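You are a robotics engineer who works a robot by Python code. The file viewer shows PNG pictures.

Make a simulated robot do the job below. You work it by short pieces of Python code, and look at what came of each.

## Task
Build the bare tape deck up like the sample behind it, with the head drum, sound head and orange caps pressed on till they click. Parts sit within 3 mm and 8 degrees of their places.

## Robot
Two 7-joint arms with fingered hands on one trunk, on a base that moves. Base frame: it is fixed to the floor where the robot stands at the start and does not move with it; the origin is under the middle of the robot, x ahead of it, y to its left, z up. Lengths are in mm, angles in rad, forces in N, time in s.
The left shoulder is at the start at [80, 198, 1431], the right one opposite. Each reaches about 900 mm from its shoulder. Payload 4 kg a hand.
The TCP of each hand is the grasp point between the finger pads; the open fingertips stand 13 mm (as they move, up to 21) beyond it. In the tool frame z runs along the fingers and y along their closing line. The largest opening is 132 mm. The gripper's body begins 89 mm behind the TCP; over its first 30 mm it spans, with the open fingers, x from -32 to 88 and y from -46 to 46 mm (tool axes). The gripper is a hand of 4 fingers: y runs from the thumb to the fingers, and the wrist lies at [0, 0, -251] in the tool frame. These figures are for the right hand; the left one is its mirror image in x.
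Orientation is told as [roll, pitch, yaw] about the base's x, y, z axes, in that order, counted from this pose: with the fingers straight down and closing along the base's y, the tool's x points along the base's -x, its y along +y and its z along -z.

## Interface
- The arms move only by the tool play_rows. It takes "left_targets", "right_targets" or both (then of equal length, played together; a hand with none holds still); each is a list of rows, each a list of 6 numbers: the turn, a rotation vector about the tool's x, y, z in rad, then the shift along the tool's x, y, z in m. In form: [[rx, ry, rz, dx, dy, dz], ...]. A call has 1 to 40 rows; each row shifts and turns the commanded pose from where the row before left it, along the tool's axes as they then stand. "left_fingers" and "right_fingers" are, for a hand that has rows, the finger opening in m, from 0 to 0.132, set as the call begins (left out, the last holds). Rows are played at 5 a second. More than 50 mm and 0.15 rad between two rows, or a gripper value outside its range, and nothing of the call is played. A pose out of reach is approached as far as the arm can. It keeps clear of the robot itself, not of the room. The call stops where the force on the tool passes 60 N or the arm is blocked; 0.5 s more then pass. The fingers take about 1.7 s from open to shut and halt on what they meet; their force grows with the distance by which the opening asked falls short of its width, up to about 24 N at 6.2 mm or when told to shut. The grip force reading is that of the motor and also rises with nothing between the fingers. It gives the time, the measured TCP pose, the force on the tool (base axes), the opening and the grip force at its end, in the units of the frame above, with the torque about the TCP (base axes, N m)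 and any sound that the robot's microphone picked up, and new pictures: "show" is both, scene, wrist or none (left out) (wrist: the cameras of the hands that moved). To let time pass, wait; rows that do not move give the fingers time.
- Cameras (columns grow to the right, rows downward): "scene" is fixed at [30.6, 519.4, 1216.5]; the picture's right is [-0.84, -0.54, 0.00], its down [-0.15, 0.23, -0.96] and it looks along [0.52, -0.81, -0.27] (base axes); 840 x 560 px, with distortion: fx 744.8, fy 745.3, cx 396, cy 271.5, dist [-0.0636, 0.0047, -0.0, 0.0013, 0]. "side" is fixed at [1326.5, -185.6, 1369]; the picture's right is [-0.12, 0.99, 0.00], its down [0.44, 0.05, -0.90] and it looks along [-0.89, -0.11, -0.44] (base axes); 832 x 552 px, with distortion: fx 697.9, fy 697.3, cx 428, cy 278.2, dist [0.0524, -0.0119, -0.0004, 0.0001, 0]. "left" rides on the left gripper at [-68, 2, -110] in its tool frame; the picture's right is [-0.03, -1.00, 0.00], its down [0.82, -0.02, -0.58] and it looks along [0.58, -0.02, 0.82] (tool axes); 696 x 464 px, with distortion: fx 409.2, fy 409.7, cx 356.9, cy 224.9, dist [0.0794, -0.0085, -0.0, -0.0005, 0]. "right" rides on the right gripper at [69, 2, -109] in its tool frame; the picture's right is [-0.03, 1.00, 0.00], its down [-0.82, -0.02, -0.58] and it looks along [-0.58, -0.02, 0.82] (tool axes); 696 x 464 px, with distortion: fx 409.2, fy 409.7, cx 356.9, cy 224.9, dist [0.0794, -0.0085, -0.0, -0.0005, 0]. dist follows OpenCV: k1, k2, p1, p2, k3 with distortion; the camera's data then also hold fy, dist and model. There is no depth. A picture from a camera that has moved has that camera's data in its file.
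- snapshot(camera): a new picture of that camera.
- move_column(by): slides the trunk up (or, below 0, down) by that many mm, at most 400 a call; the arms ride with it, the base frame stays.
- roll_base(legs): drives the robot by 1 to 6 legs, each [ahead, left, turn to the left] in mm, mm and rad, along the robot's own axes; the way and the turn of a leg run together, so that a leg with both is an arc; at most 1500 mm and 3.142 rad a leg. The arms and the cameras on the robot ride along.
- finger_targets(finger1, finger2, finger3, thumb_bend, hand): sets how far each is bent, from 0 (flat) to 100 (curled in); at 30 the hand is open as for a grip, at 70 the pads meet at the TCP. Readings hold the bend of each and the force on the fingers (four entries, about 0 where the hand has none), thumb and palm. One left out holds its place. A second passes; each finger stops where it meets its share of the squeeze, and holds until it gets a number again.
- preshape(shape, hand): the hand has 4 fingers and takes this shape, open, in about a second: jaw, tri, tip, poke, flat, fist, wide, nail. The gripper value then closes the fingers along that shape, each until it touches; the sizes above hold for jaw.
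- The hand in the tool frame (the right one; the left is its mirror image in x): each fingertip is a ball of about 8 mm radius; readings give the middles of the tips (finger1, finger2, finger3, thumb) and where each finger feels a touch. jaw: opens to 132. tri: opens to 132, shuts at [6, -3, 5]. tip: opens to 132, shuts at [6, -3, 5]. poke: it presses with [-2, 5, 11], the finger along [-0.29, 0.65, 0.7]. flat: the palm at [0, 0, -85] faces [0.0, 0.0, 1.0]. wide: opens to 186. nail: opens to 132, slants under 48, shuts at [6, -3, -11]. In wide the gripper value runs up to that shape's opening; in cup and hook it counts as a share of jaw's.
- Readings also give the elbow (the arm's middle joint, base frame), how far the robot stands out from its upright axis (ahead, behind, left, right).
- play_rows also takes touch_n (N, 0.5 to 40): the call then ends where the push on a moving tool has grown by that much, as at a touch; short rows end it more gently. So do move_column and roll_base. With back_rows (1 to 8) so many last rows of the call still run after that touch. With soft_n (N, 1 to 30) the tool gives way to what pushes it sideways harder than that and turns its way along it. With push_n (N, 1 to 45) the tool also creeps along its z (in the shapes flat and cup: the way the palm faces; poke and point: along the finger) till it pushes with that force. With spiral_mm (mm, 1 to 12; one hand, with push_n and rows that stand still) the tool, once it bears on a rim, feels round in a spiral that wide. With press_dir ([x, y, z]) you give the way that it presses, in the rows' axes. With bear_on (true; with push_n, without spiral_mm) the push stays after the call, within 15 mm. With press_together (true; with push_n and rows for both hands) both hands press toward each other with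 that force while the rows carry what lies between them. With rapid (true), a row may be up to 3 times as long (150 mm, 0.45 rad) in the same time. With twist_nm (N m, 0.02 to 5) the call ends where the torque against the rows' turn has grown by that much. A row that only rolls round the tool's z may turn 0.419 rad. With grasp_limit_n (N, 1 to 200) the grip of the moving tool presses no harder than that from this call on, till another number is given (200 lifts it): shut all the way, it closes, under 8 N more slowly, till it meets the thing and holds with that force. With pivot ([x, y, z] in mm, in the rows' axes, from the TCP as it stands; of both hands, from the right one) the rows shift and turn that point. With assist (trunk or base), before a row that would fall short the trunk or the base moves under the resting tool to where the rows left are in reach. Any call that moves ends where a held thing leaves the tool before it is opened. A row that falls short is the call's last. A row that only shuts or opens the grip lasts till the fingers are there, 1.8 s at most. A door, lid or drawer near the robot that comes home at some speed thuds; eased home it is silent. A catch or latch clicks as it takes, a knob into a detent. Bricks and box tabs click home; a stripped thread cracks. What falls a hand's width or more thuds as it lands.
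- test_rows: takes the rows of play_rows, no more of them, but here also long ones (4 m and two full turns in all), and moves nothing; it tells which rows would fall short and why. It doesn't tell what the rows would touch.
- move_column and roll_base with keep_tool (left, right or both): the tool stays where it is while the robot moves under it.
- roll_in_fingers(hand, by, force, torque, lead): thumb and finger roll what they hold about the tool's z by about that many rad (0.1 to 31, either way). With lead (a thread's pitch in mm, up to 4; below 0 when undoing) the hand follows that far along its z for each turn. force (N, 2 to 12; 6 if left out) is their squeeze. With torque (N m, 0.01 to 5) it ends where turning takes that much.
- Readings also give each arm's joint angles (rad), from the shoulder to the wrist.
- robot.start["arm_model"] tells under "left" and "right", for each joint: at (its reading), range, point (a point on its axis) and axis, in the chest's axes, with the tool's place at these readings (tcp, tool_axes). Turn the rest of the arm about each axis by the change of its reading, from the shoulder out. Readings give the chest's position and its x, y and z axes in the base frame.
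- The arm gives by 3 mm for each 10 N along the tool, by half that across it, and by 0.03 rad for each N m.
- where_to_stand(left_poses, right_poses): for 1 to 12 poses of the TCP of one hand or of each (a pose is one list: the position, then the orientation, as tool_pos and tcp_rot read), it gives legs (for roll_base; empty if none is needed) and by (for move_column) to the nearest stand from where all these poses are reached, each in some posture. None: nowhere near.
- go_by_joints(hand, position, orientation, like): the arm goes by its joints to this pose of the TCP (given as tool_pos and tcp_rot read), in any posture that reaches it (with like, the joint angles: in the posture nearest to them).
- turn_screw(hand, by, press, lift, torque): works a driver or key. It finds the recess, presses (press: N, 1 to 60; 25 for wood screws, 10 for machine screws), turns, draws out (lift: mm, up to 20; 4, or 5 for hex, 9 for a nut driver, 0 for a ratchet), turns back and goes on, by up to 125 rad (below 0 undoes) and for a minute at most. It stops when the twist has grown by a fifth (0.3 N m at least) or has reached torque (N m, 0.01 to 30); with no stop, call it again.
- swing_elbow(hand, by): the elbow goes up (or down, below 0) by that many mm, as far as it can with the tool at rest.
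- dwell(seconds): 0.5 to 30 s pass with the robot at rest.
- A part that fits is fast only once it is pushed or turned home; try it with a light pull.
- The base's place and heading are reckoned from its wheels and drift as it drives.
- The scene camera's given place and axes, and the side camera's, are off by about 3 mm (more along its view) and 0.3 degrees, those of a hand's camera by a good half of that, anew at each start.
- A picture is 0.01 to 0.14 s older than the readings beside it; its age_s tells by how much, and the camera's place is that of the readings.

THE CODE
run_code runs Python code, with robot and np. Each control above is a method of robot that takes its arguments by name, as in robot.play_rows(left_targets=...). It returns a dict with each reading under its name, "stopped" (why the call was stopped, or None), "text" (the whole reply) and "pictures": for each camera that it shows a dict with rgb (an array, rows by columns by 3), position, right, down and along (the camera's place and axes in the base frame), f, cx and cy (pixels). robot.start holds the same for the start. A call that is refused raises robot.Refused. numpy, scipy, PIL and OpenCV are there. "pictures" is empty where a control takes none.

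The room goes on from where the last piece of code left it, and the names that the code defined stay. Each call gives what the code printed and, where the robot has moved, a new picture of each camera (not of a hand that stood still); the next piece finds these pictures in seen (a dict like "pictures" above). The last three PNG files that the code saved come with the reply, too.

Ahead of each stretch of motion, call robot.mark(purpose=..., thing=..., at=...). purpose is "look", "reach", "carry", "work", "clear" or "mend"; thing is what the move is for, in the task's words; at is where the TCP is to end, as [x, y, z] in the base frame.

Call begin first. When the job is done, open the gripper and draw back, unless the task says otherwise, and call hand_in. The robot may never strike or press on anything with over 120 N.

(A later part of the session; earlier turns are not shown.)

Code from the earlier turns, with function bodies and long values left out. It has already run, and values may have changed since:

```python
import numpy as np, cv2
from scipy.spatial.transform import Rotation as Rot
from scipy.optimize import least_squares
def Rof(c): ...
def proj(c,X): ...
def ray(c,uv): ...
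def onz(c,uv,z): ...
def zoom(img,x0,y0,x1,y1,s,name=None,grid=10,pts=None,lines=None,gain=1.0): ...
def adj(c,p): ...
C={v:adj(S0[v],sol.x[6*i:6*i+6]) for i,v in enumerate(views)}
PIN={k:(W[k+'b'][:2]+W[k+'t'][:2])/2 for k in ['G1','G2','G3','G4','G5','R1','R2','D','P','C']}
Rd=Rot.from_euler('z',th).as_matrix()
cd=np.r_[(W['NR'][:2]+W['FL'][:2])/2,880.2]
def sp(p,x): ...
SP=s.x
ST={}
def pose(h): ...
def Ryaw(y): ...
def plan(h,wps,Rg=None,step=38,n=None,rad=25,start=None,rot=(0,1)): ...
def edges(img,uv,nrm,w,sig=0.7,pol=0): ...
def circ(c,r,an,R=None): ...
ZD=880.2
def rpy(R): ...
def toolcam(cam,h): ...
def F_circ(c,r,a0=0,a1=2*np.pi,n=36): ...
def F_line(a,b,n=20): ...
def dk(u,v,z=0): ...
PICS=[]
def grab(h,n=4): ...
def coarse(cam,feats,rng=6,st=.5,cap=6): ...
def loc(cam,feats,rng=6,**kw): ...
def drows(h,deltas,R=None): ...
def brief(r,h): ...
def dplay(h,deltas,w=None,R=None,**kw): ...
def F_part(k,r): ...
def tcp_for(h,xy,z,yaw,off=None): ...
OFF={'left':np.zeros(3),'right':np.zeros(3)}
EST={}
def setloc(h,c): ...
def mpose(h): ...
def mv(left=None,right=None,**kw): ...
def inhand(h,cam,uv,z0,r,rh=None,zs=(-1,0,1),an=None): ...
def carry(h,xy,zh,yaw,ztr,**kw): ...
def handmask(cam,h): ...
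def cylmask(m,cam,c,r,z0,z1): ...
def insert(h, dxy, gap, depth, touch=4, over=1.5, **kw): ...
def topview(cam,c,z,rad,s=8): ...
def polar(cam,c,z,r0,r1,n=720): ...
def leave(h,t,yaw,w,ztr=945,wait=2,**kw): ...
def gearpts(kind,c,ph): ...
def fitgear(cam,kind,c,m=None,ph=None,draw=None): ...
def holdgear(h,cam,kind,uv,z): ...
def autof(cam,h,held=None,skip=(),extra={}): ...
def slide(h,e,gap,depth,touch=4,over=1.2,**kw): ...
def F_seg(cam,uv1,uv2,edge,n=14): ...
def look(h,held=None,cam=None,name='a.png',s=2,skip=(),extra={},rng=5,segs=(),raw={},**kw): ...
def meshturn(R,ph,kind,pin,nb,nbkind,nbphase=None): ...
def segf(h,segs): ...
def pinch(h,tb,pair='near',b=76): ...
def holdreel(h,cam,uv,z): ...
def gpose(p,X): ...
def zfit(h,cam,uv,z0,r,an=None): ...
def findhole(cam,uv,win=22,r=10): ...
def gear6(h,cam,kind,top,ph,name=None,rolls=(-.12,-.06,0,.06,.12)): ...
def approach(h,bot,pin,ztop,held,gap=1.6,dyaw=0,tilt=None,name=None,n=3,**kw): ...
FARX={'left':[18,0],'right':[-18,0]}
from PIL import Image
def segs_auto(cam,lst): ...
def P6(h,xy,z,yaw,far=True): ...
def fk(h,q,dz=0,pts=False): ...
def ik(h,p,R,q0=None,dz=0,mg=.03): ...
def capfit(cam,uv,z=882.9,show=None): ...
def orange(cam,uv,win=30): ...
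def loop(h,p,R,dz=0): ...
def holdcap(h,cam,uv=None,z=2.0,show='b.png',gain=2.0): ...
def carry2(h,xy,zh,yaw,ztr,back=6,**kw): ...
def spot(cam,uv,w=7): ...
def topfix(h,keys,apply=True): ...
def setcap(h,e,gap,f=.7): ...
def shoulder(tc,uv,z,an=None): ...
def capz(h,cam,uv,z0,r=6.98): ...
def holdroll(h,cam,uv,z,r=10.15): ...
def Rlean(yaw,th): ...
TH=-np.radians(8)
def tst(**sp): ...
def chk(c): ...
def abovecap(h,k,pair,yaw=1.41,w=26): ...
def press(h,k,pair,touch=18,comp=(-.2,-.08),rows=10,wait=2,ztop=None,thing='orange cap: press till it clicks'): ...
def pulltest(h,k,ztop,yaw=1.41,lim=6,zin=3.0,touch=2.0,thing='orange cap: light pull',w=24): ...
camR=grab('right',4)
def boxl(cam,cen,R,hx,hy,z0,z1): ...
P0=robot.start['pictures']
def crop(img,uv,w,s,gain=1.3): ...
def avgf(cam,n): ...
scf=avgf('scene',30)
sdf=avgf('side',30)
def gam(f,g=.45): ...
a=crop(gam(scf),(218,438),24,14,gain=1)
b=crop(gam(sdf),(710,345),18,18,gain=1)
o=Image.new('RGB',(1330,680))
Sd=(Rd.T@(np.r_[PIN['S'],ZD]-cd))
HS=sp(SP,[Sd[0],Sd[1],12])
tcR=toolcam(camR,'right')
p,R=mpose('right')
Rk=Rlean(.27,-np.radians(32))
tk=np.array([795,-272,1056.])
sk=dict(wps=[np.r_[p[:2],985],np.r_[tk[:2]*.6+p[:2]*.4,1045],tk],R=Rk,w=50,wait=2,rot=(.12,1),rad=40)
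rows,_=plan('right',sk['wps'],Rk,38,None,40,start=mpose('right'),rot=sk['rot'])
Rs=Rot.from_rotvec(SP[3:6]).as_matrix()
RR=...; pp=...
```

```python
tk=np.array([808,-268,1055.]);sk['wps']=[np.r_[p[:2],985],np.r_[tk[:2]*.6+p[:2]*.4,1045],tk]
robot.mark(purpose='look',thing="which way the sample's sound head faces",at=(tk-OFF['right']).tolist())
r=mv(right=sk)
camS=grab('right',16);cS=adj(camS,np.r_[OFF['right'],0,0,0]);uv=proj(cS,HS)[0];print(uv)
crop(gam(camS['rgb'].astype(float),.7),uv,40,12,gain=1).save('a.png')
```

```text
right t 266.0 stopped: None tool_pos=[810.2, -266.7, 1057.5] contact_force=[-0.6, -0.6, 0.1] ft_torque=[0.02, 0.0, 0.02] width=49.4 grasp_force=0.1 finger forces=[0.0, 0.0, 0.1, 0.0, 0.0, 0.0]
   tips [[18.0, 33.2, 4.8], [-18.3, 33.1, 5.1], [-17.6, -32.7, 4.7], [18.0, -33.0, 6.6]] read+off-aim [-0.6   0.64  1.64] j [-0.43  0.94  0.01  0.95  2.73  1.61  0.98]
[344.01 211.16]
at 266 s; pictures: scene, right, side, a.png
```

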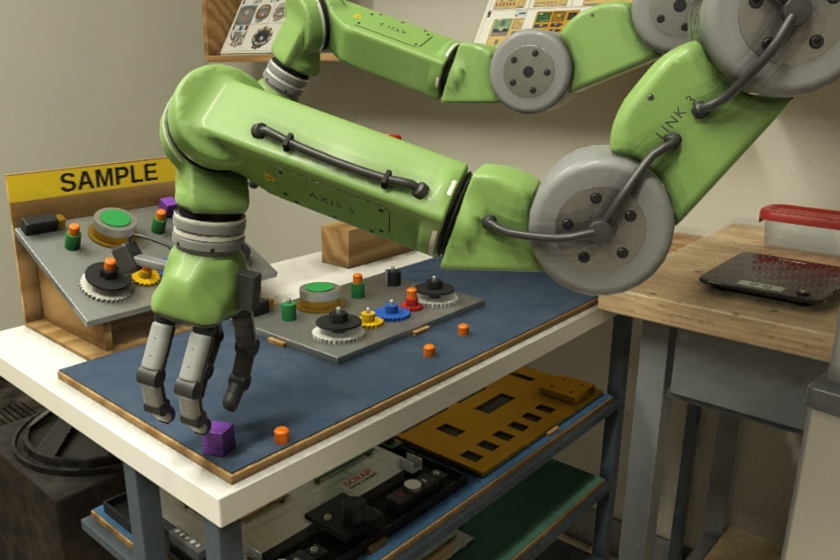

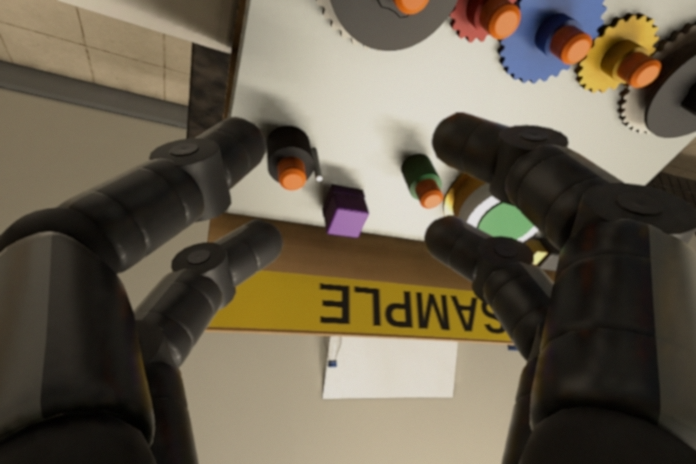

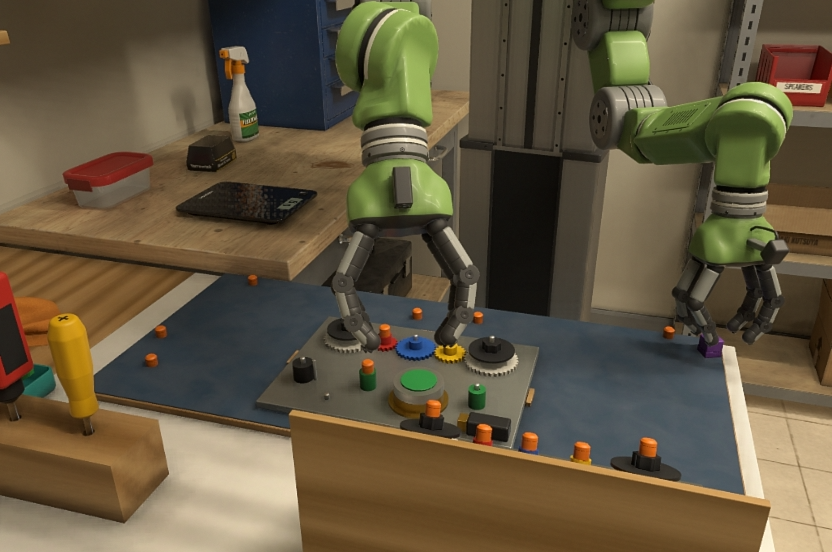

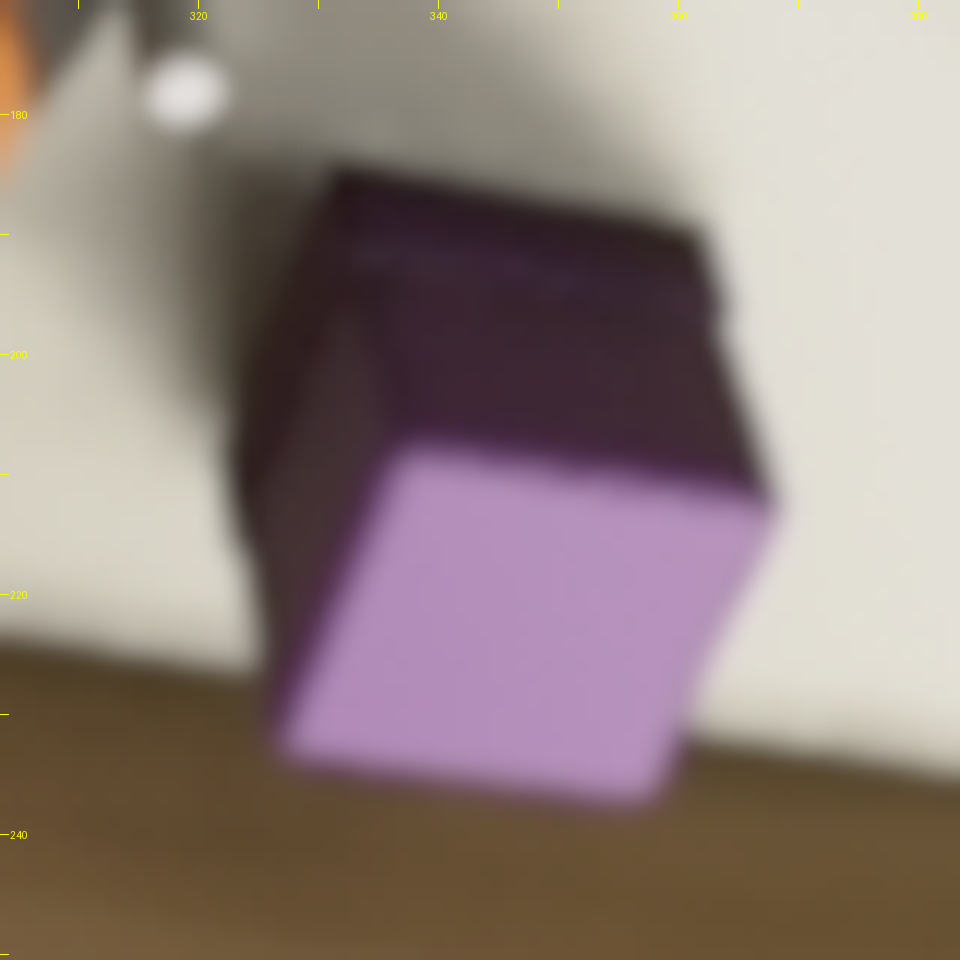

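```python
f=avgf('right',24);fS=f.copy()
a=zoom(gam(f,.6),310,178,380,248,12,'a.png',gain=1.0)
f2=avgf('left',24);fL=f2.copy()
zoom(gam(f2,.6),311,163,411,263,9,'b.png',gain=1.0)
Image.fromarray(f.astype(np.uint8)).resize((1392,928),Image.BICUBIC).save('c.png')
print(camS['position'],camS['along'],cS['position'])
```

```text
[ 697.4  -294.41 1112.8 ] [ 0.89  0.23 -0.39] [ 694.61 -295.07 1111.94]
at 266 s; pictures: a.png, b.png, c.png
```

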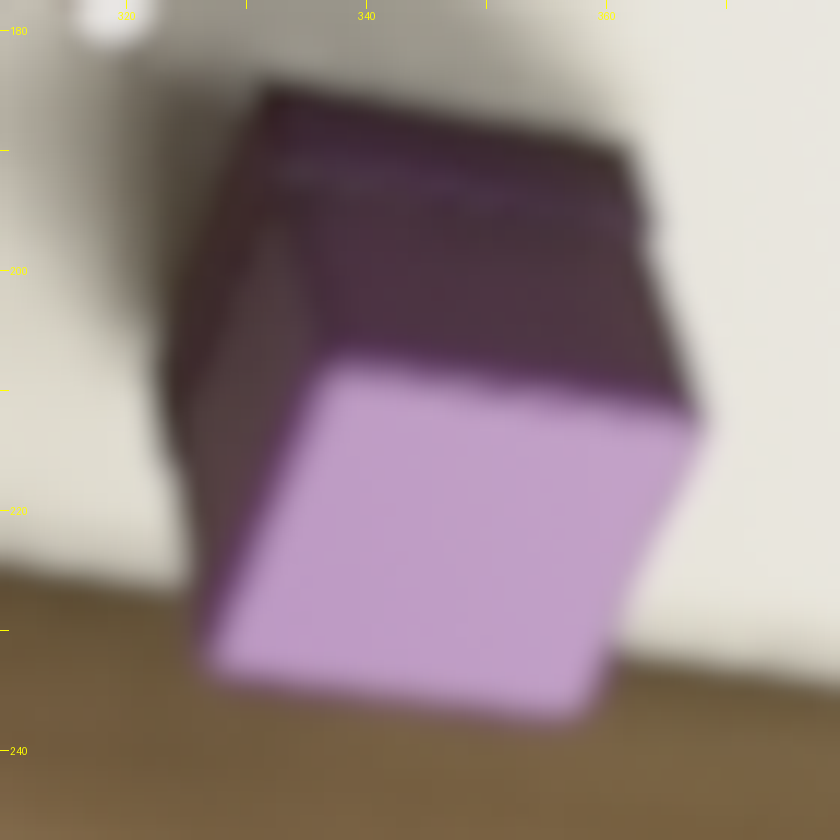

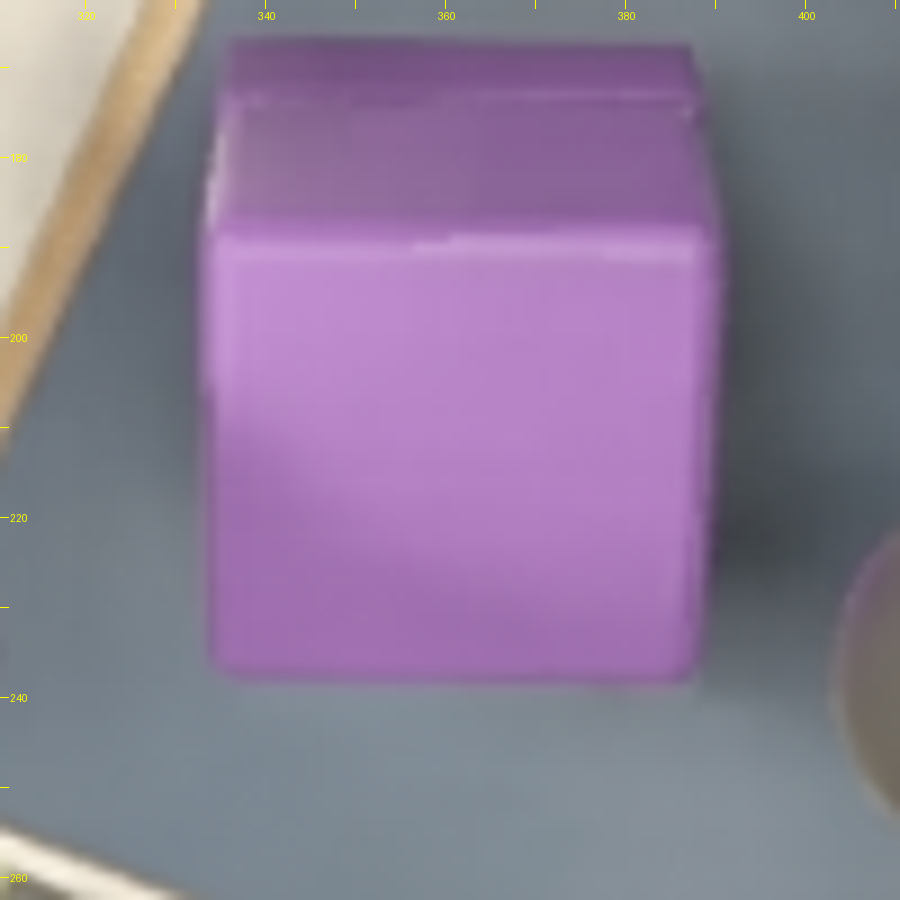

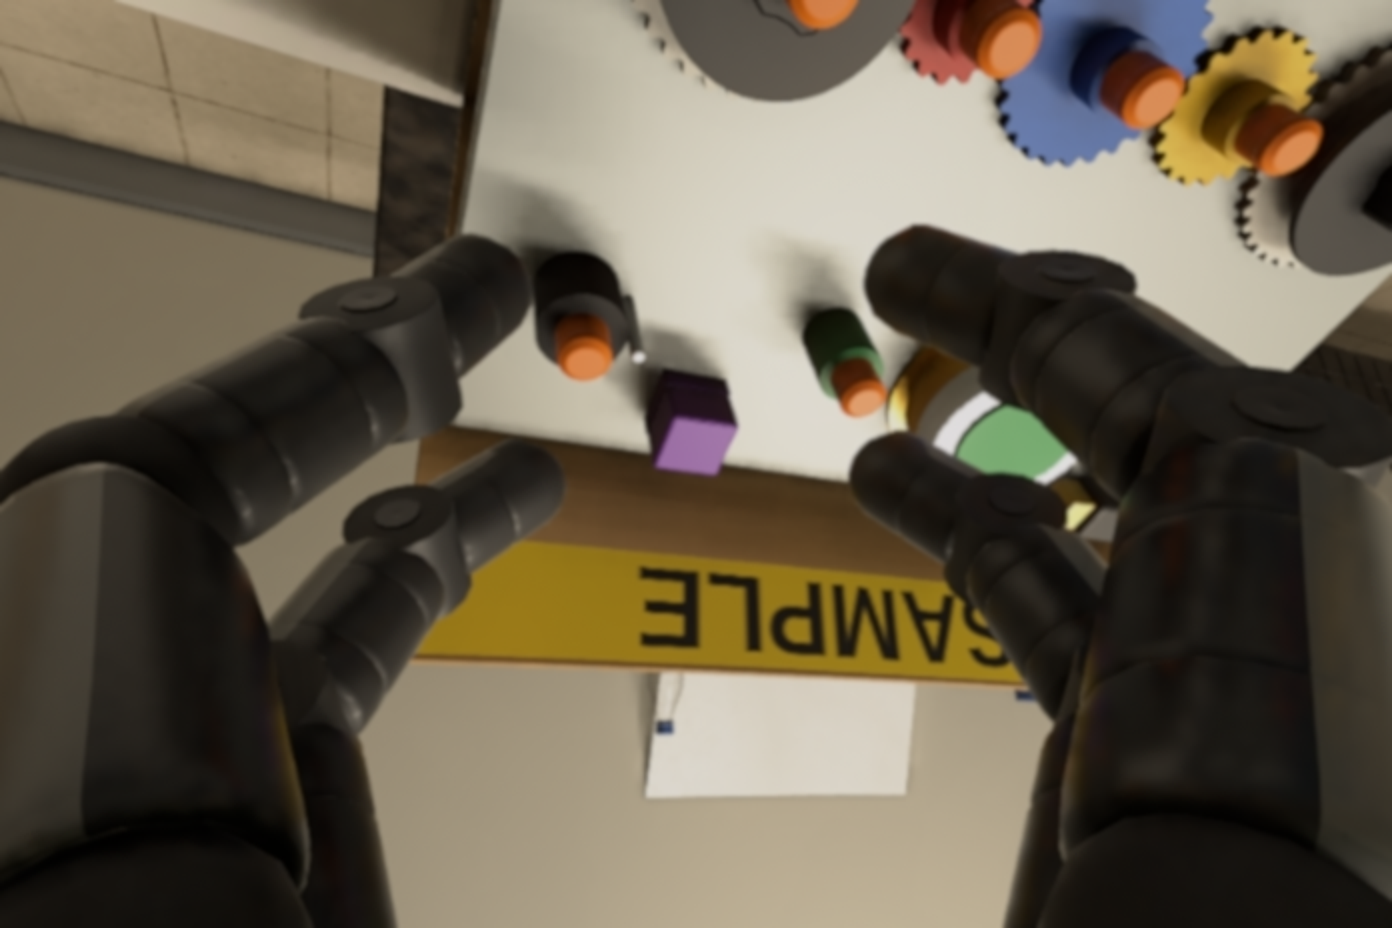

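```python
def linefit(cam,img,A,B,w=2.5,n=14,t0=.15,t1=.85,pol=0):
    P=np.array([A+(B-A)*t for t in np.linspace(t0,t1,n)]);uv=proj(cam,P);tg=uv[-1]-uv[0];tg/=np.linalg.norm(tg);nr=np.tile(tg[::-1]*[1,-1],(n,1))
    e,g=edges(img,uv,nr,w,pol=pol);return e,g,nr,P
def fittop(cam,img,cen,Rm,hx=10.75,hy=10.75,it=(3,2,1.5)):
    p=np.array([0,0,0,hx,hy.__float__()])
    def cs(p):
        R=Rm@Rot.from_euler('z',p[2]).as_matrix();c=cen+Rm@[p[0],p[1],0]
        return [c+R@[sx*p[3],sy*p[4],0] for sx,sy in((1,1),(-1,1),(-1,-1),(1,-1),(1,1))],c,R
    for w in it:
        K,_,_=cs(p);E=[linefit(cam,img,K[i],K[i+1],w) for i in range(4)]
        def f(p):
            K,_,_=cs(p);o=[]
            for i in range(4):
                uv=proj(cam,np.array([K[i]+(K[i+1]-K[i])*t for t in np.linspace(.15,.85,14)]));o.append(((uv-E[i][0])*E[i][2]).sum(1))
            return np.concatenate(o)
        s=least_squares(f,p,loss='soft_l1',f_scale=.3);p=s.x
    K,c,R=cs(p);print('fit',p.round(3),'rms',s.fun.std().round(2));return c,R,p
RS=Rot.from_rotvec(SP[3:6]).as_matrix()
imS=fS.clip(0,255).astype(np.uint8)
cen=onz(cS,(347.5,222.5),HS[2]);print(cen,HS,RS[:,2])
# centre on plane of top
d=ray(cS,(347.5,222.5));n_=RS[:,2];cen=cS['position']+d*((HS-cS['position'])@n_)/(d@n_)
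cT,RT,pT=fittop(cS,imS,cen,RS)
L=boxl(cS,cT,RT,pT[3],pT[4],0,-24)+boxl(cS,cT,RT,pT[3],pT[4],-17,-17)[:1]
zoom(gam(fS,.6),310,178,380,248,12,'a.png',lines=L)
```

```text
[ 947.4  -237.41 1001.6 ] [ 929.64 -243.72 1001.6 ] [-0.42  0.07  0.9 ]
fit [ 0.51  0.32  0.01 11.41 11.12] rms 0.1
at 266 s; pictures: a.png
```

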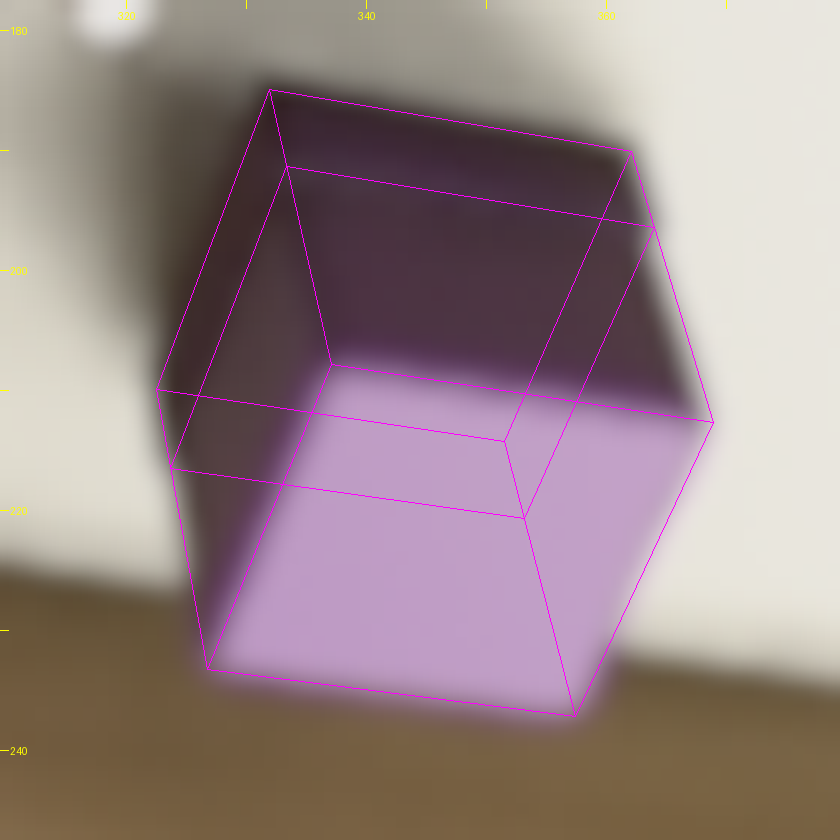

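```python
camH=grab('left',12);cH=adj(camH,np.r_[OFF['left'],0,0,0])
Rz=lambda a:Rot.from_euler('z',a).as_matrix()
cTL,RTL,pTL=fittop(cH,cH['rgb'],onz(cH,(361,213),894.1),Rz(.26))
print(cTL,np.degrees(np.arctan2(RTL[1,0],RTL[0,0])))
L=boxl(cH,cTL,RTL,pTL[3],pTL[4],0,-24)+boxl(cH,cTL,RTL,pTL[3],pTL[4],-17,-17)[:1]
zoom(gam(fL,.6),311,163,411,263,9,'a.png',lines=L)
# earlier pictures that show the head
lst=[]
for i,(h,t,c,ps) in enumerate(PICS):
    Xc=(cTL-c['position'])@Rof(c).T
    if Xc[2]>30:
        uv=proj(c,cTL)[0]
        if 30<uv[0]<666 and 30<uv[1]<434 and abs(Xc[0]/Xc[2])<1: 
            d=c['position']-cTL;lst.append(i);print(i,h,t,uv.round(),round(Xc[2]),'az',round(np.degrees(np.arctan2(d[1],d[0]))),'el',round(np.degrees(np.arctan2(d[2],np.hypot(*d[:2])))))
for k in('scene','side'):
    d=C[k]['position']-cTL;print(k,proj(C[k],cTL),round(np.degrees(np.arctan2(d[1],d[0]))),np.linalg.norm(d))
```

```text
fit [-0.39 -0.31  0.04 10.42 10.65] rms 0.35
[498.96  82.34 894.1 ] 17.073738013710724
110 left 248.0 [355. 222.] 158 az 16 el 63
116 left 261.7 [355. 221.] 159 az 16 el 63
118 left 266.0 [356. 221.] 159 az 16 el 63
scene [[218.94 426.17]] 137 710.7730226359092
side [[710.39 336.76]] -18 993.0319090526121
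at 266 s; pictures: a.png
```

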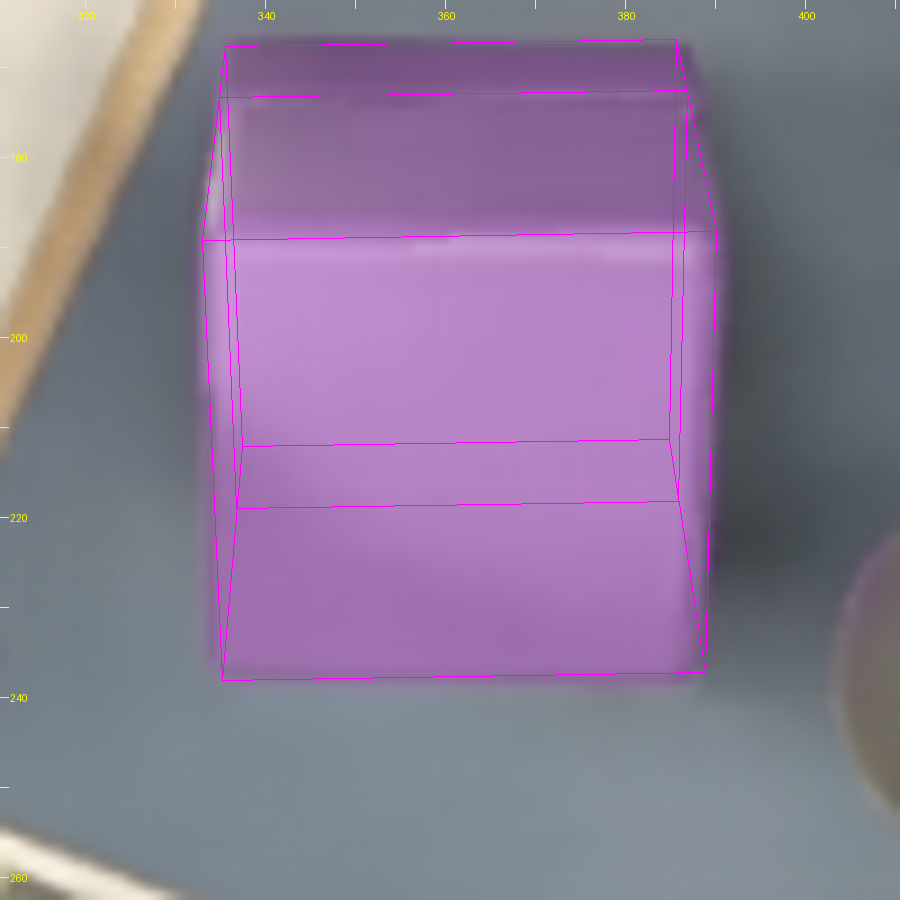

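```python
ch=(fL[...,0]+fL[...,2])/2-fL[...,1]
Y=fL.mean(2)
def xedge(im,v,x0,x1):
    g=np.abs(np.gradient(im[v,x0:x1]));i=g[1:-1].argmax()+1;w=g[max(i-2,0):i+3];xs=np.arange(max(i-2,0),max(i-2,0)+len(w));return x0+(w*xs).sum()/w.sum()
for v in list(range(168,192,1))+[200,210,220,230,234]:
    o=[xedge(ch,v,328,342),xedge(ch,v,381,396),xedge(Y,v,382,396)]
    # height on the near face
    d=ray(cH,(361,v));nx=Rz(.26)[:,0];t=((cTL+nx*10.75-cH['position'])@nx)/(d@nx);z=(cH['position']+d*t)[2]
    ys=[]
    for u in o:
        d=ray(cH,(u,v))
        if v<190:t=((cTL+nx*10.75-cH['position'])@nx)/(d@nx)
        else:t=(894.1-cH['position'][2])/d[2]
        ys.append((cH['position']+d*t-cTL)@Rz(.26)[:,1])
    print(v,np.round(o,1),'z',round(z-870.2,1),np.round(ys,2))
im=np.hstack([np.array(zoom(gam(fL,.8),326,160,346,200,22,gain=1.3)),np.array(zoom(gam(fL,.8),378,160,398,200,22,gain=1.3))]);Image.fromarray(im).save('a.png')
sdf=avgf('side',24);scf=avgf('scene',24)
im=np.hstack([np.array(zoom(gam(sdf,.7),693,322,729,362,16)),np.array(zoom(gam(scf,.7),199,416,241,456,16))]);Image.fromarray(im).save('b.png')
```

```text
168 [335.1 387.3 387.4] z 1.8 [ 11.12 -10.83 -10.87]
169 [335.1 387.3 387.3] z 3.0 [ 11.07 -10.77 -10.75]
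170 [335.1 387.8 387.7] z 4.2 [ 11.04 -10.86 -10.83]
171 [335.  387.9 386.5] z 5.5 [ 11.02 -10.83 -10.26]
172 [334.9 388.1 386.7] z 6.7 [ 11.02 -10.81 -10.25]
173 [334.7 388.3 387.1] z 7.8 [ 11.05 -10.8  -10.32]
174 [334.3 388.8 388.2] z 9.0 [ 11.14 -10.93 -10.69]
175 [334.2 388.9 387.6] z 10.2 [ 11.13 -10.87 -10.37]
176 [334.2 388.7 387.4] z 11.3 [ 11.08 -10.72 -10.2 ]
177 [334.3 388.1 387.2] z 12.4 [ 11.01 -10.41 -10.03]
178 [334.6 388.1 388.5] z 13.6 [ 10.85 -10.33 -10.48]
179 [334.6 388.7 388.6] z 14.7 [ 10.8  -10.46 -10.43]
180 [334.3 388.8 388.6] z 15.8 [ 10.88 -10.43 -10.36]
181 [334.1 389.  388.9] z 16.8 [ 10.88 -10.41 -10.37]
182 [333.9 389.1 389.5] z 17.9 [ 10.91 -10.39 -10.55]
183 [333.8 389.2 389.7] z 18.9 [ 10.93 -10.36 -10.53]
184 [333.7 389.8 389.8] z 20.0 [ 10.93 -10.49 -10.49]
185 [333.6 389.9 390. ] z 21.0 [ 10.89 -10.45 -10.48]
186 [333.7 389.9 390.2] z 22.0 [ 10.83 -10.39 -10.48]
187 [333.7 390.  390.5] z 23.0 [ 10.79 -10.34 -10.53]
188 [333.3 390.1 390.2] z 24.0 [ 10.89 -10.28 -10.35]
189 [333.2 390.2 389.3] z 25.0 [ 10.89 -10.26  -9.91]
190 [333.1 390.7 389.8] z 26.0 [ 11.01 -10.53 -10.18]
191 [333.  390.7 389.7] z 26.9 [ 11.04 -10.57 -10.18]
200 [333.  390.1 389.7] z 35.1 [ 11.05 -10.54 -10.42]
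210 [333.7 389.7 389.5] z 43.3 [ 10.78 -10.66 -10.56]
220 [333.7 389.  388.8] z 50.7 [ 10.81 -10.63 -10.56]
230 [333.7 388.7 388.4] z 57.4 [ 10.8  -10.76 -10.64]
234 [333.9 388.1 387.7] z 59.9 [ 10.76 -10.66 -10.48]
at 266 s; pictures: a.png, b.png
```

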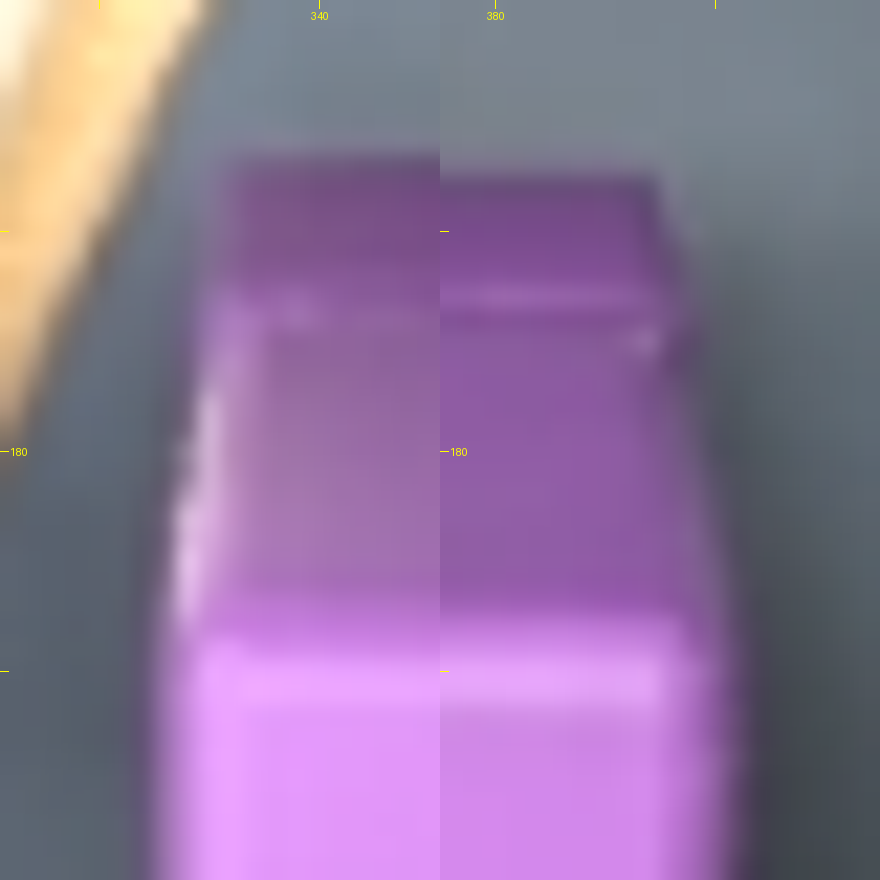

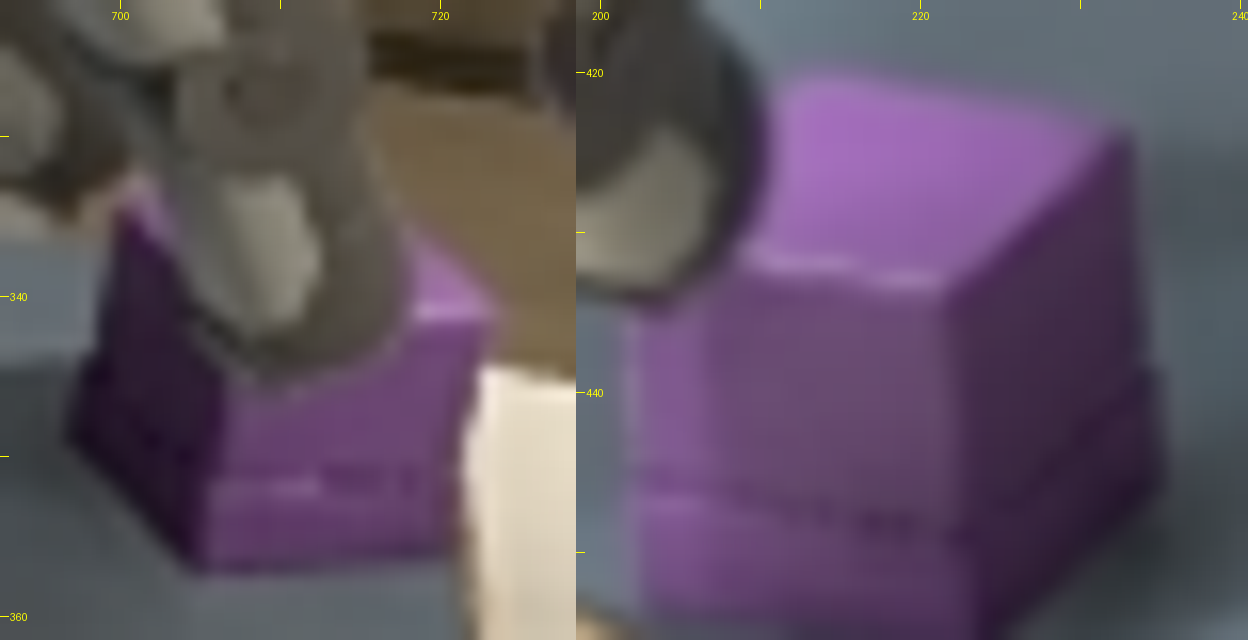

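```python
HC=np.array([498.73,82.43,894.1])
p,R=mpose('left');print(p,rpy(R),ST['left_fingertips'],ST['left_width'])
Rh=Rlean(.26,TH);tg=HC-[0,0,6]-Rh@[18,0,5];print(tg)
pts=[]
for sx in(18,-18):
    for sy in(24,-24):
        c=tg+Rh@[sx,sy,5];print(c.round(1));pts.append(proj(cH,circ(c,8,np.linspace(0,6.3,30))))
zoom(cH['rgb'],150,40,560,400,3,'a.png',lines=pts,grid=20)
Image.fromarray(sdf.astype(np.uint8)).crop((620,240,832,420)).resize((1060,900),Image.BICUBIC).save('b.png')
Image.fromarray(scf.astype(np.uint8)).crop((60,330,360,560)).resize((1200,920),Image.BICUBIC).save('c.png')
```

```text
[515.3  89.6 918.4] [-0.   -0.14  0.26] [[-19.1, 24.0, 5.5], [18.2, 23.3, 5.0], [18.2, -24.3, 4.5], [-18.4, -24.2, 4.8]] 32.4
[515.28  86.83 895.56]
[492.6 105.6 888.1]
[504.9  59.2 888.1]
[527.  114.8 893.1]
[539.4  68.4 893.1]
at 266 s; pictures: a.png, b.png, c.png
```

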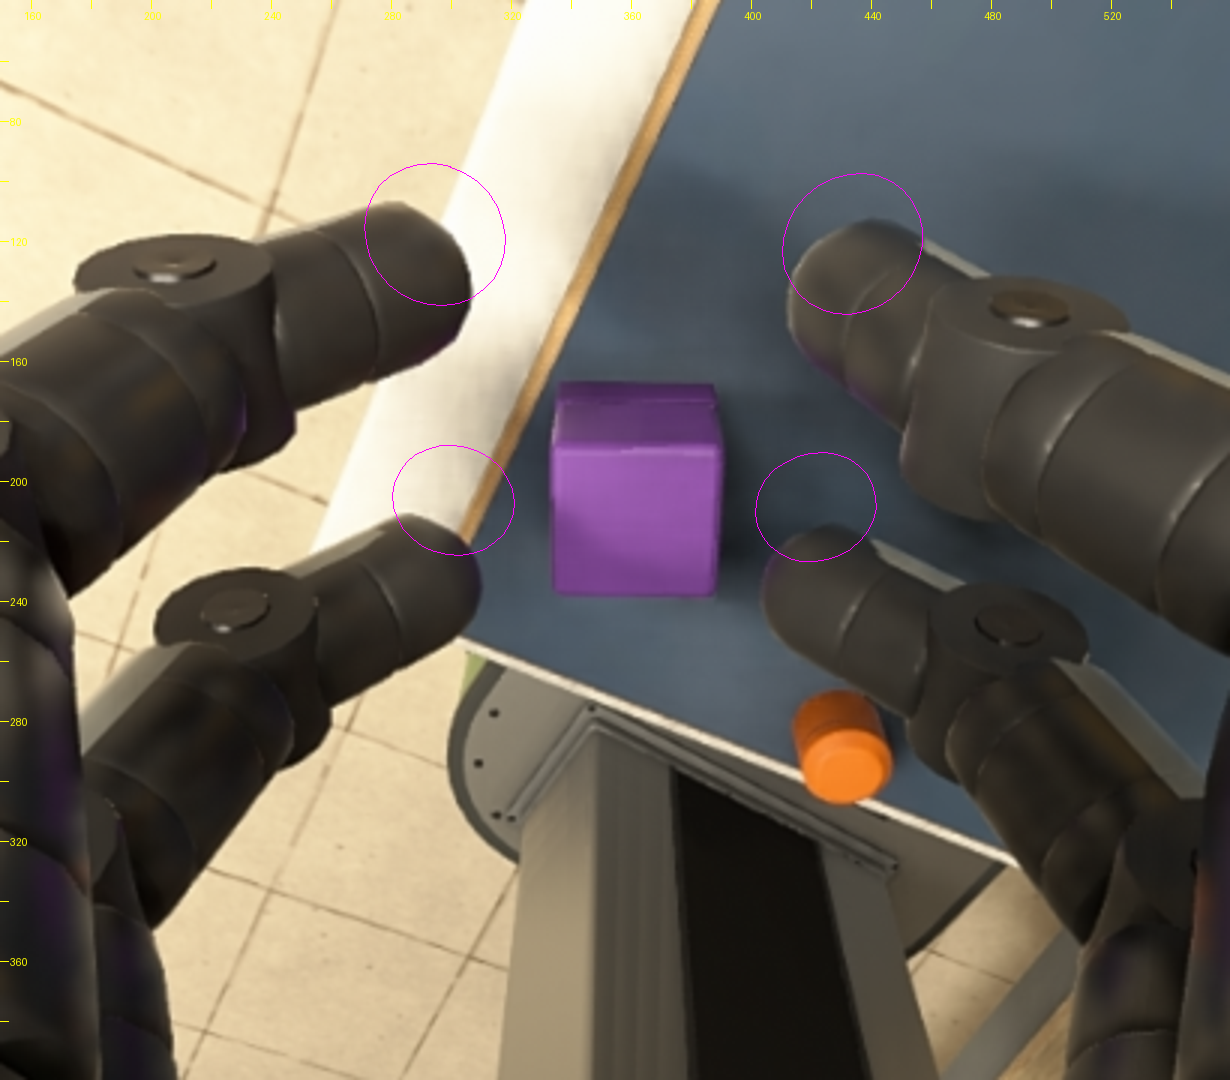

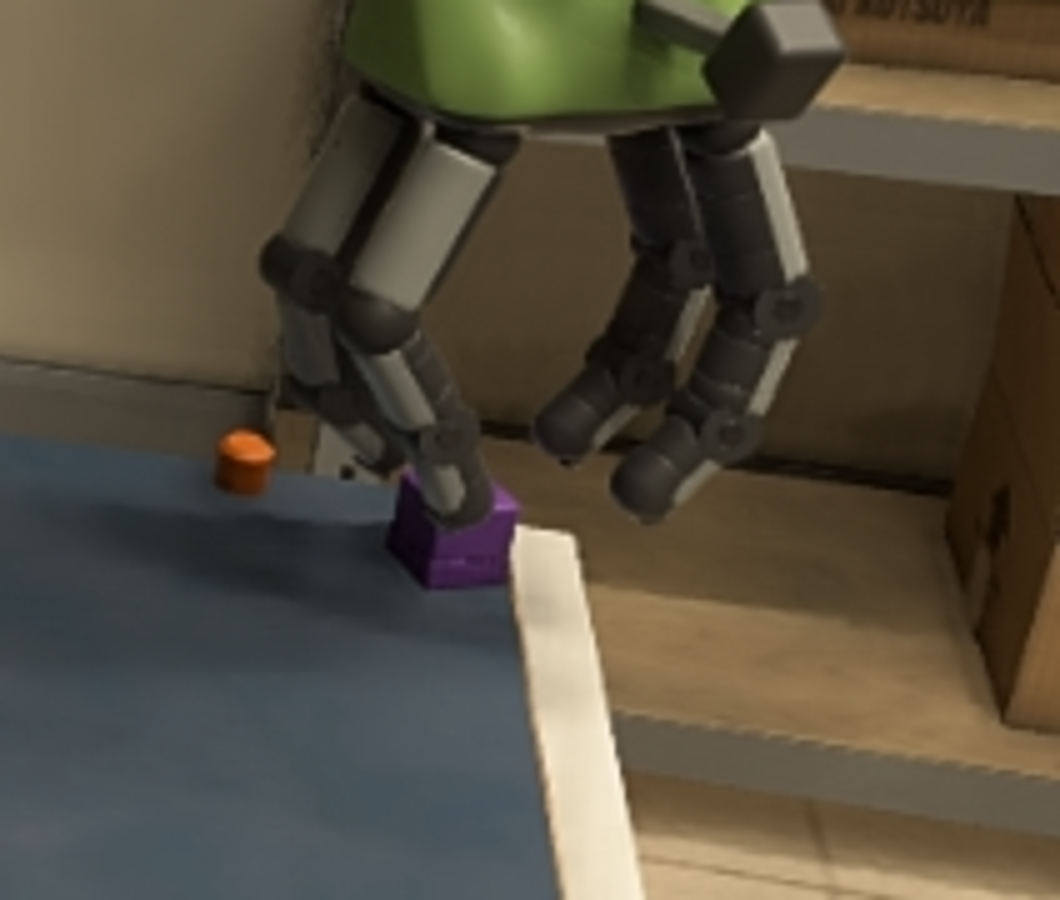

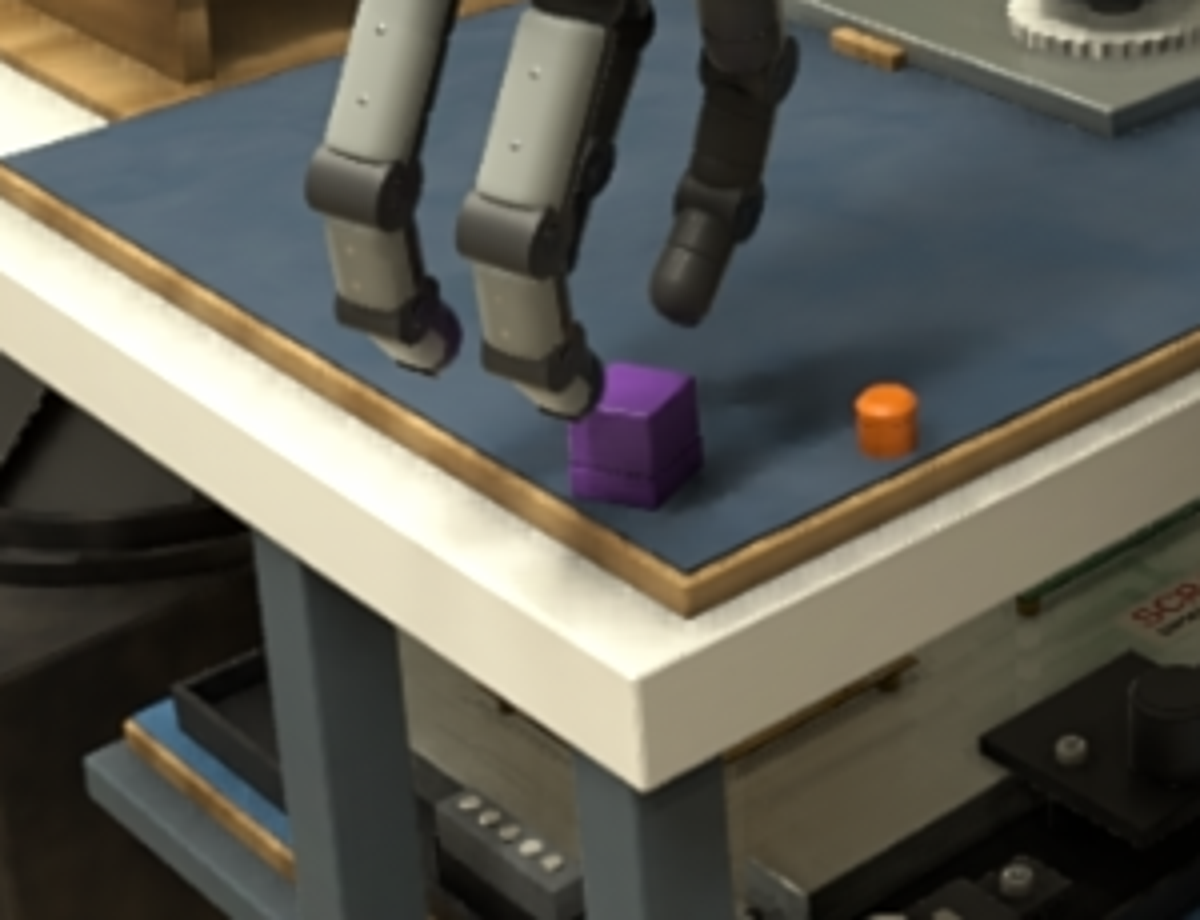

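```python
cap7=np.array([615.6,-631.9])
tR=tcp_for('right',cap7,906,1.41,FARX['right'])
sR=dict(wps=[[700,-330,1030],[628,-590,955],tR],yaw=1.41,w=24,rot=(.1,.85),rad=40)
rowsR,_=plan('right',sR['wps'],Ryaw(1.41),38,None,40,start=mpose('right'),rot=(.1,.85));print(len(rowsR))
sL=dict(wps=[tg],R=Rh,n=4,wait=len(rowsR)-4)
if tst(left=sL,right=sR):
    robot.mark(purpose='reach',thing='sound head (left hand) and orange cap (right hand)',at=(tg-OFF['left']).tolist())
    mv(left=sL,right=sR)
```

```text
17
17 every row is in reach
left t 270.6 stopped: None tool_pos=[518.0, 84.7, 895.5] contact_force=[-0.3, 0.2, 0.3] ft_torque=[0.02, 0.01, 0.0] width=32.4 grasp_force=0.1 finger forces=[0.0, 0.1, 0.1, 0.0, 0.0, 0.0]
   tips [[-19.1, 24.0, 5.5], [18.2, 23.3, 5.0], [18.2, -24.3, 4.5], [-18.4, -24.2, 4.8]] read+off-aim [-0.68 -0.63  0.24] j [ 0.58 -0.68  1.06  1.45  2.44  2.08 -2.32]
right t 270.6 stopped: None tool_pos=[612.7, -650.2, 906.8] contact_force=[-0.2, 0.5, 0.2] ft_torque=[-0.01, 0.01, 0.0] width=24.9 grasp_force=0.0 finger forces=[0.0, 0.0, 0.1, 0.0, 0.0, 0.0]
   tips [[17.4, 19.7, 4.9], [-17.6, 20.3, 4.6], [-17.8, -20.0, 4.7], [17.4, -20.4, 4.4]] read+off-aim [-2.81 -1.19 -0.06] j [ 0.19  0.78  0.1   0.75  2.48  2.   -0.96]
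at 271 s; pictures: scene, right, left, side
```

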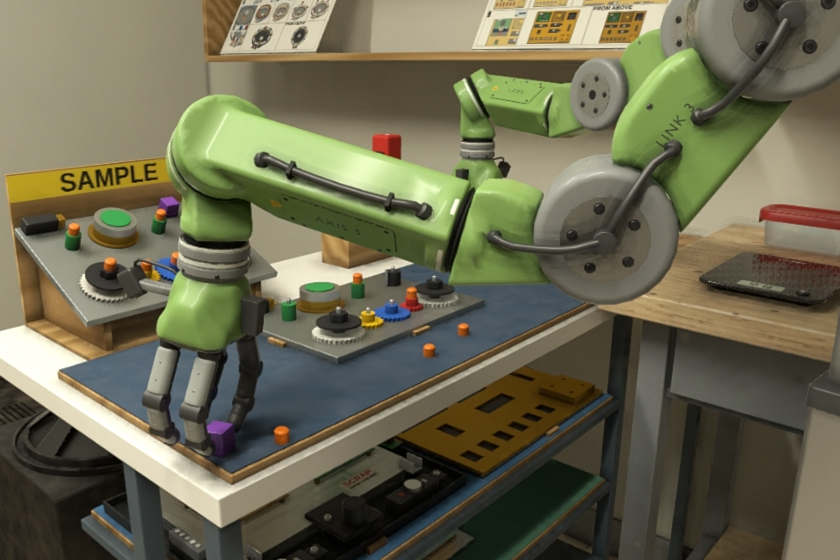

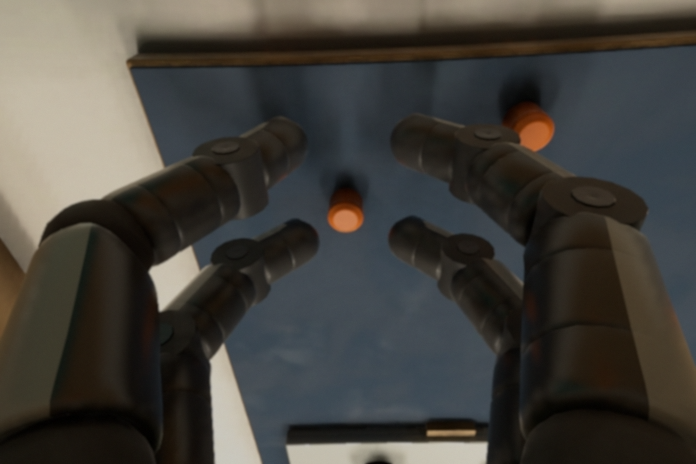

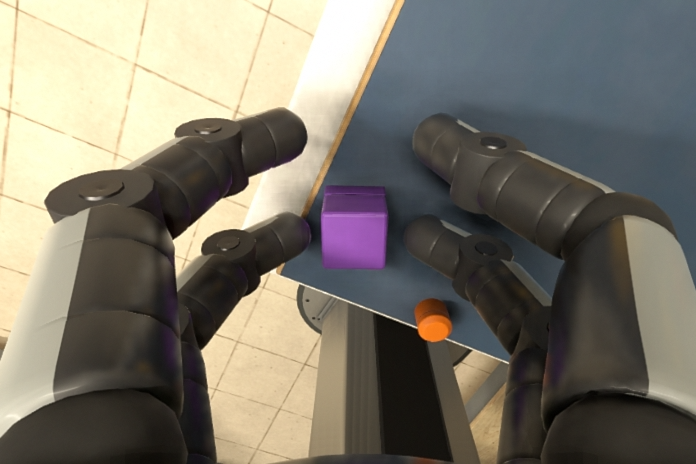

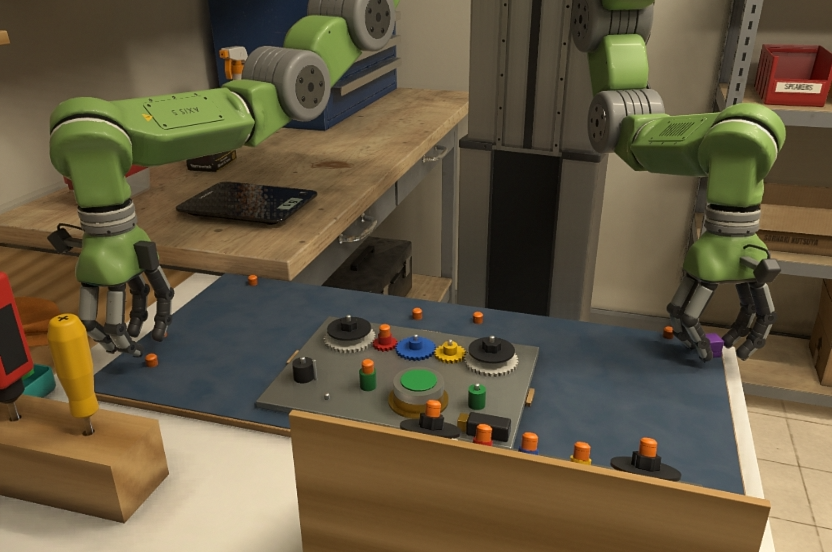

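```python
camR=grab('right');p,R=pose('right')
m,b=capz('right',camR,(345,212),906.8-.86-(882.9-1.3))
print('cap top tool',m,b,'read-frame pos',(p+R@m).round(1),(p+R@b).round(1),rpy(R))
camL=grab('left');tc=toolcam(camL,'left');pl,Rl=pose('left')
# head top in left tool frame (plane through the assumed height)
cW=adj(camL,np.r_[OFF['left'],0,0,0])
c2,R2_,p2=fittop(cW,cW['rgb'],onz(cW,(355,240),894.1),Rz(.26),10.5,10.7)
print(c2,'tool',Rl.T@(c2-(pl+OFF['left'])))
zoom(camL['rgb'],290,170,430,290,7,'a.png',lines=boxl(cW,c2,Rz(.26),10.9,10.9,0,-24))
```

```text
shoulder at assumed z [-21.86  -3.43  25.64   7.    72.  ]  by radius [-21.61  -3.41  25.27   6.98  72.  ]
cap top tool [-21.86  -3.43  24.34] [-21.61  -3.41  23.97] read-frame pos [ 619.7 -629.2  882.4] [ 619.6 -629.5  882.8] [-0.    0.    1.41]
fit [-0.55  0.51  0.02 10.34 10.71] rms 0.38
[499.57  82.93 894.1 ] tool [15.45  0.66 -0.49]
at 271 s; pictures: a.png
```

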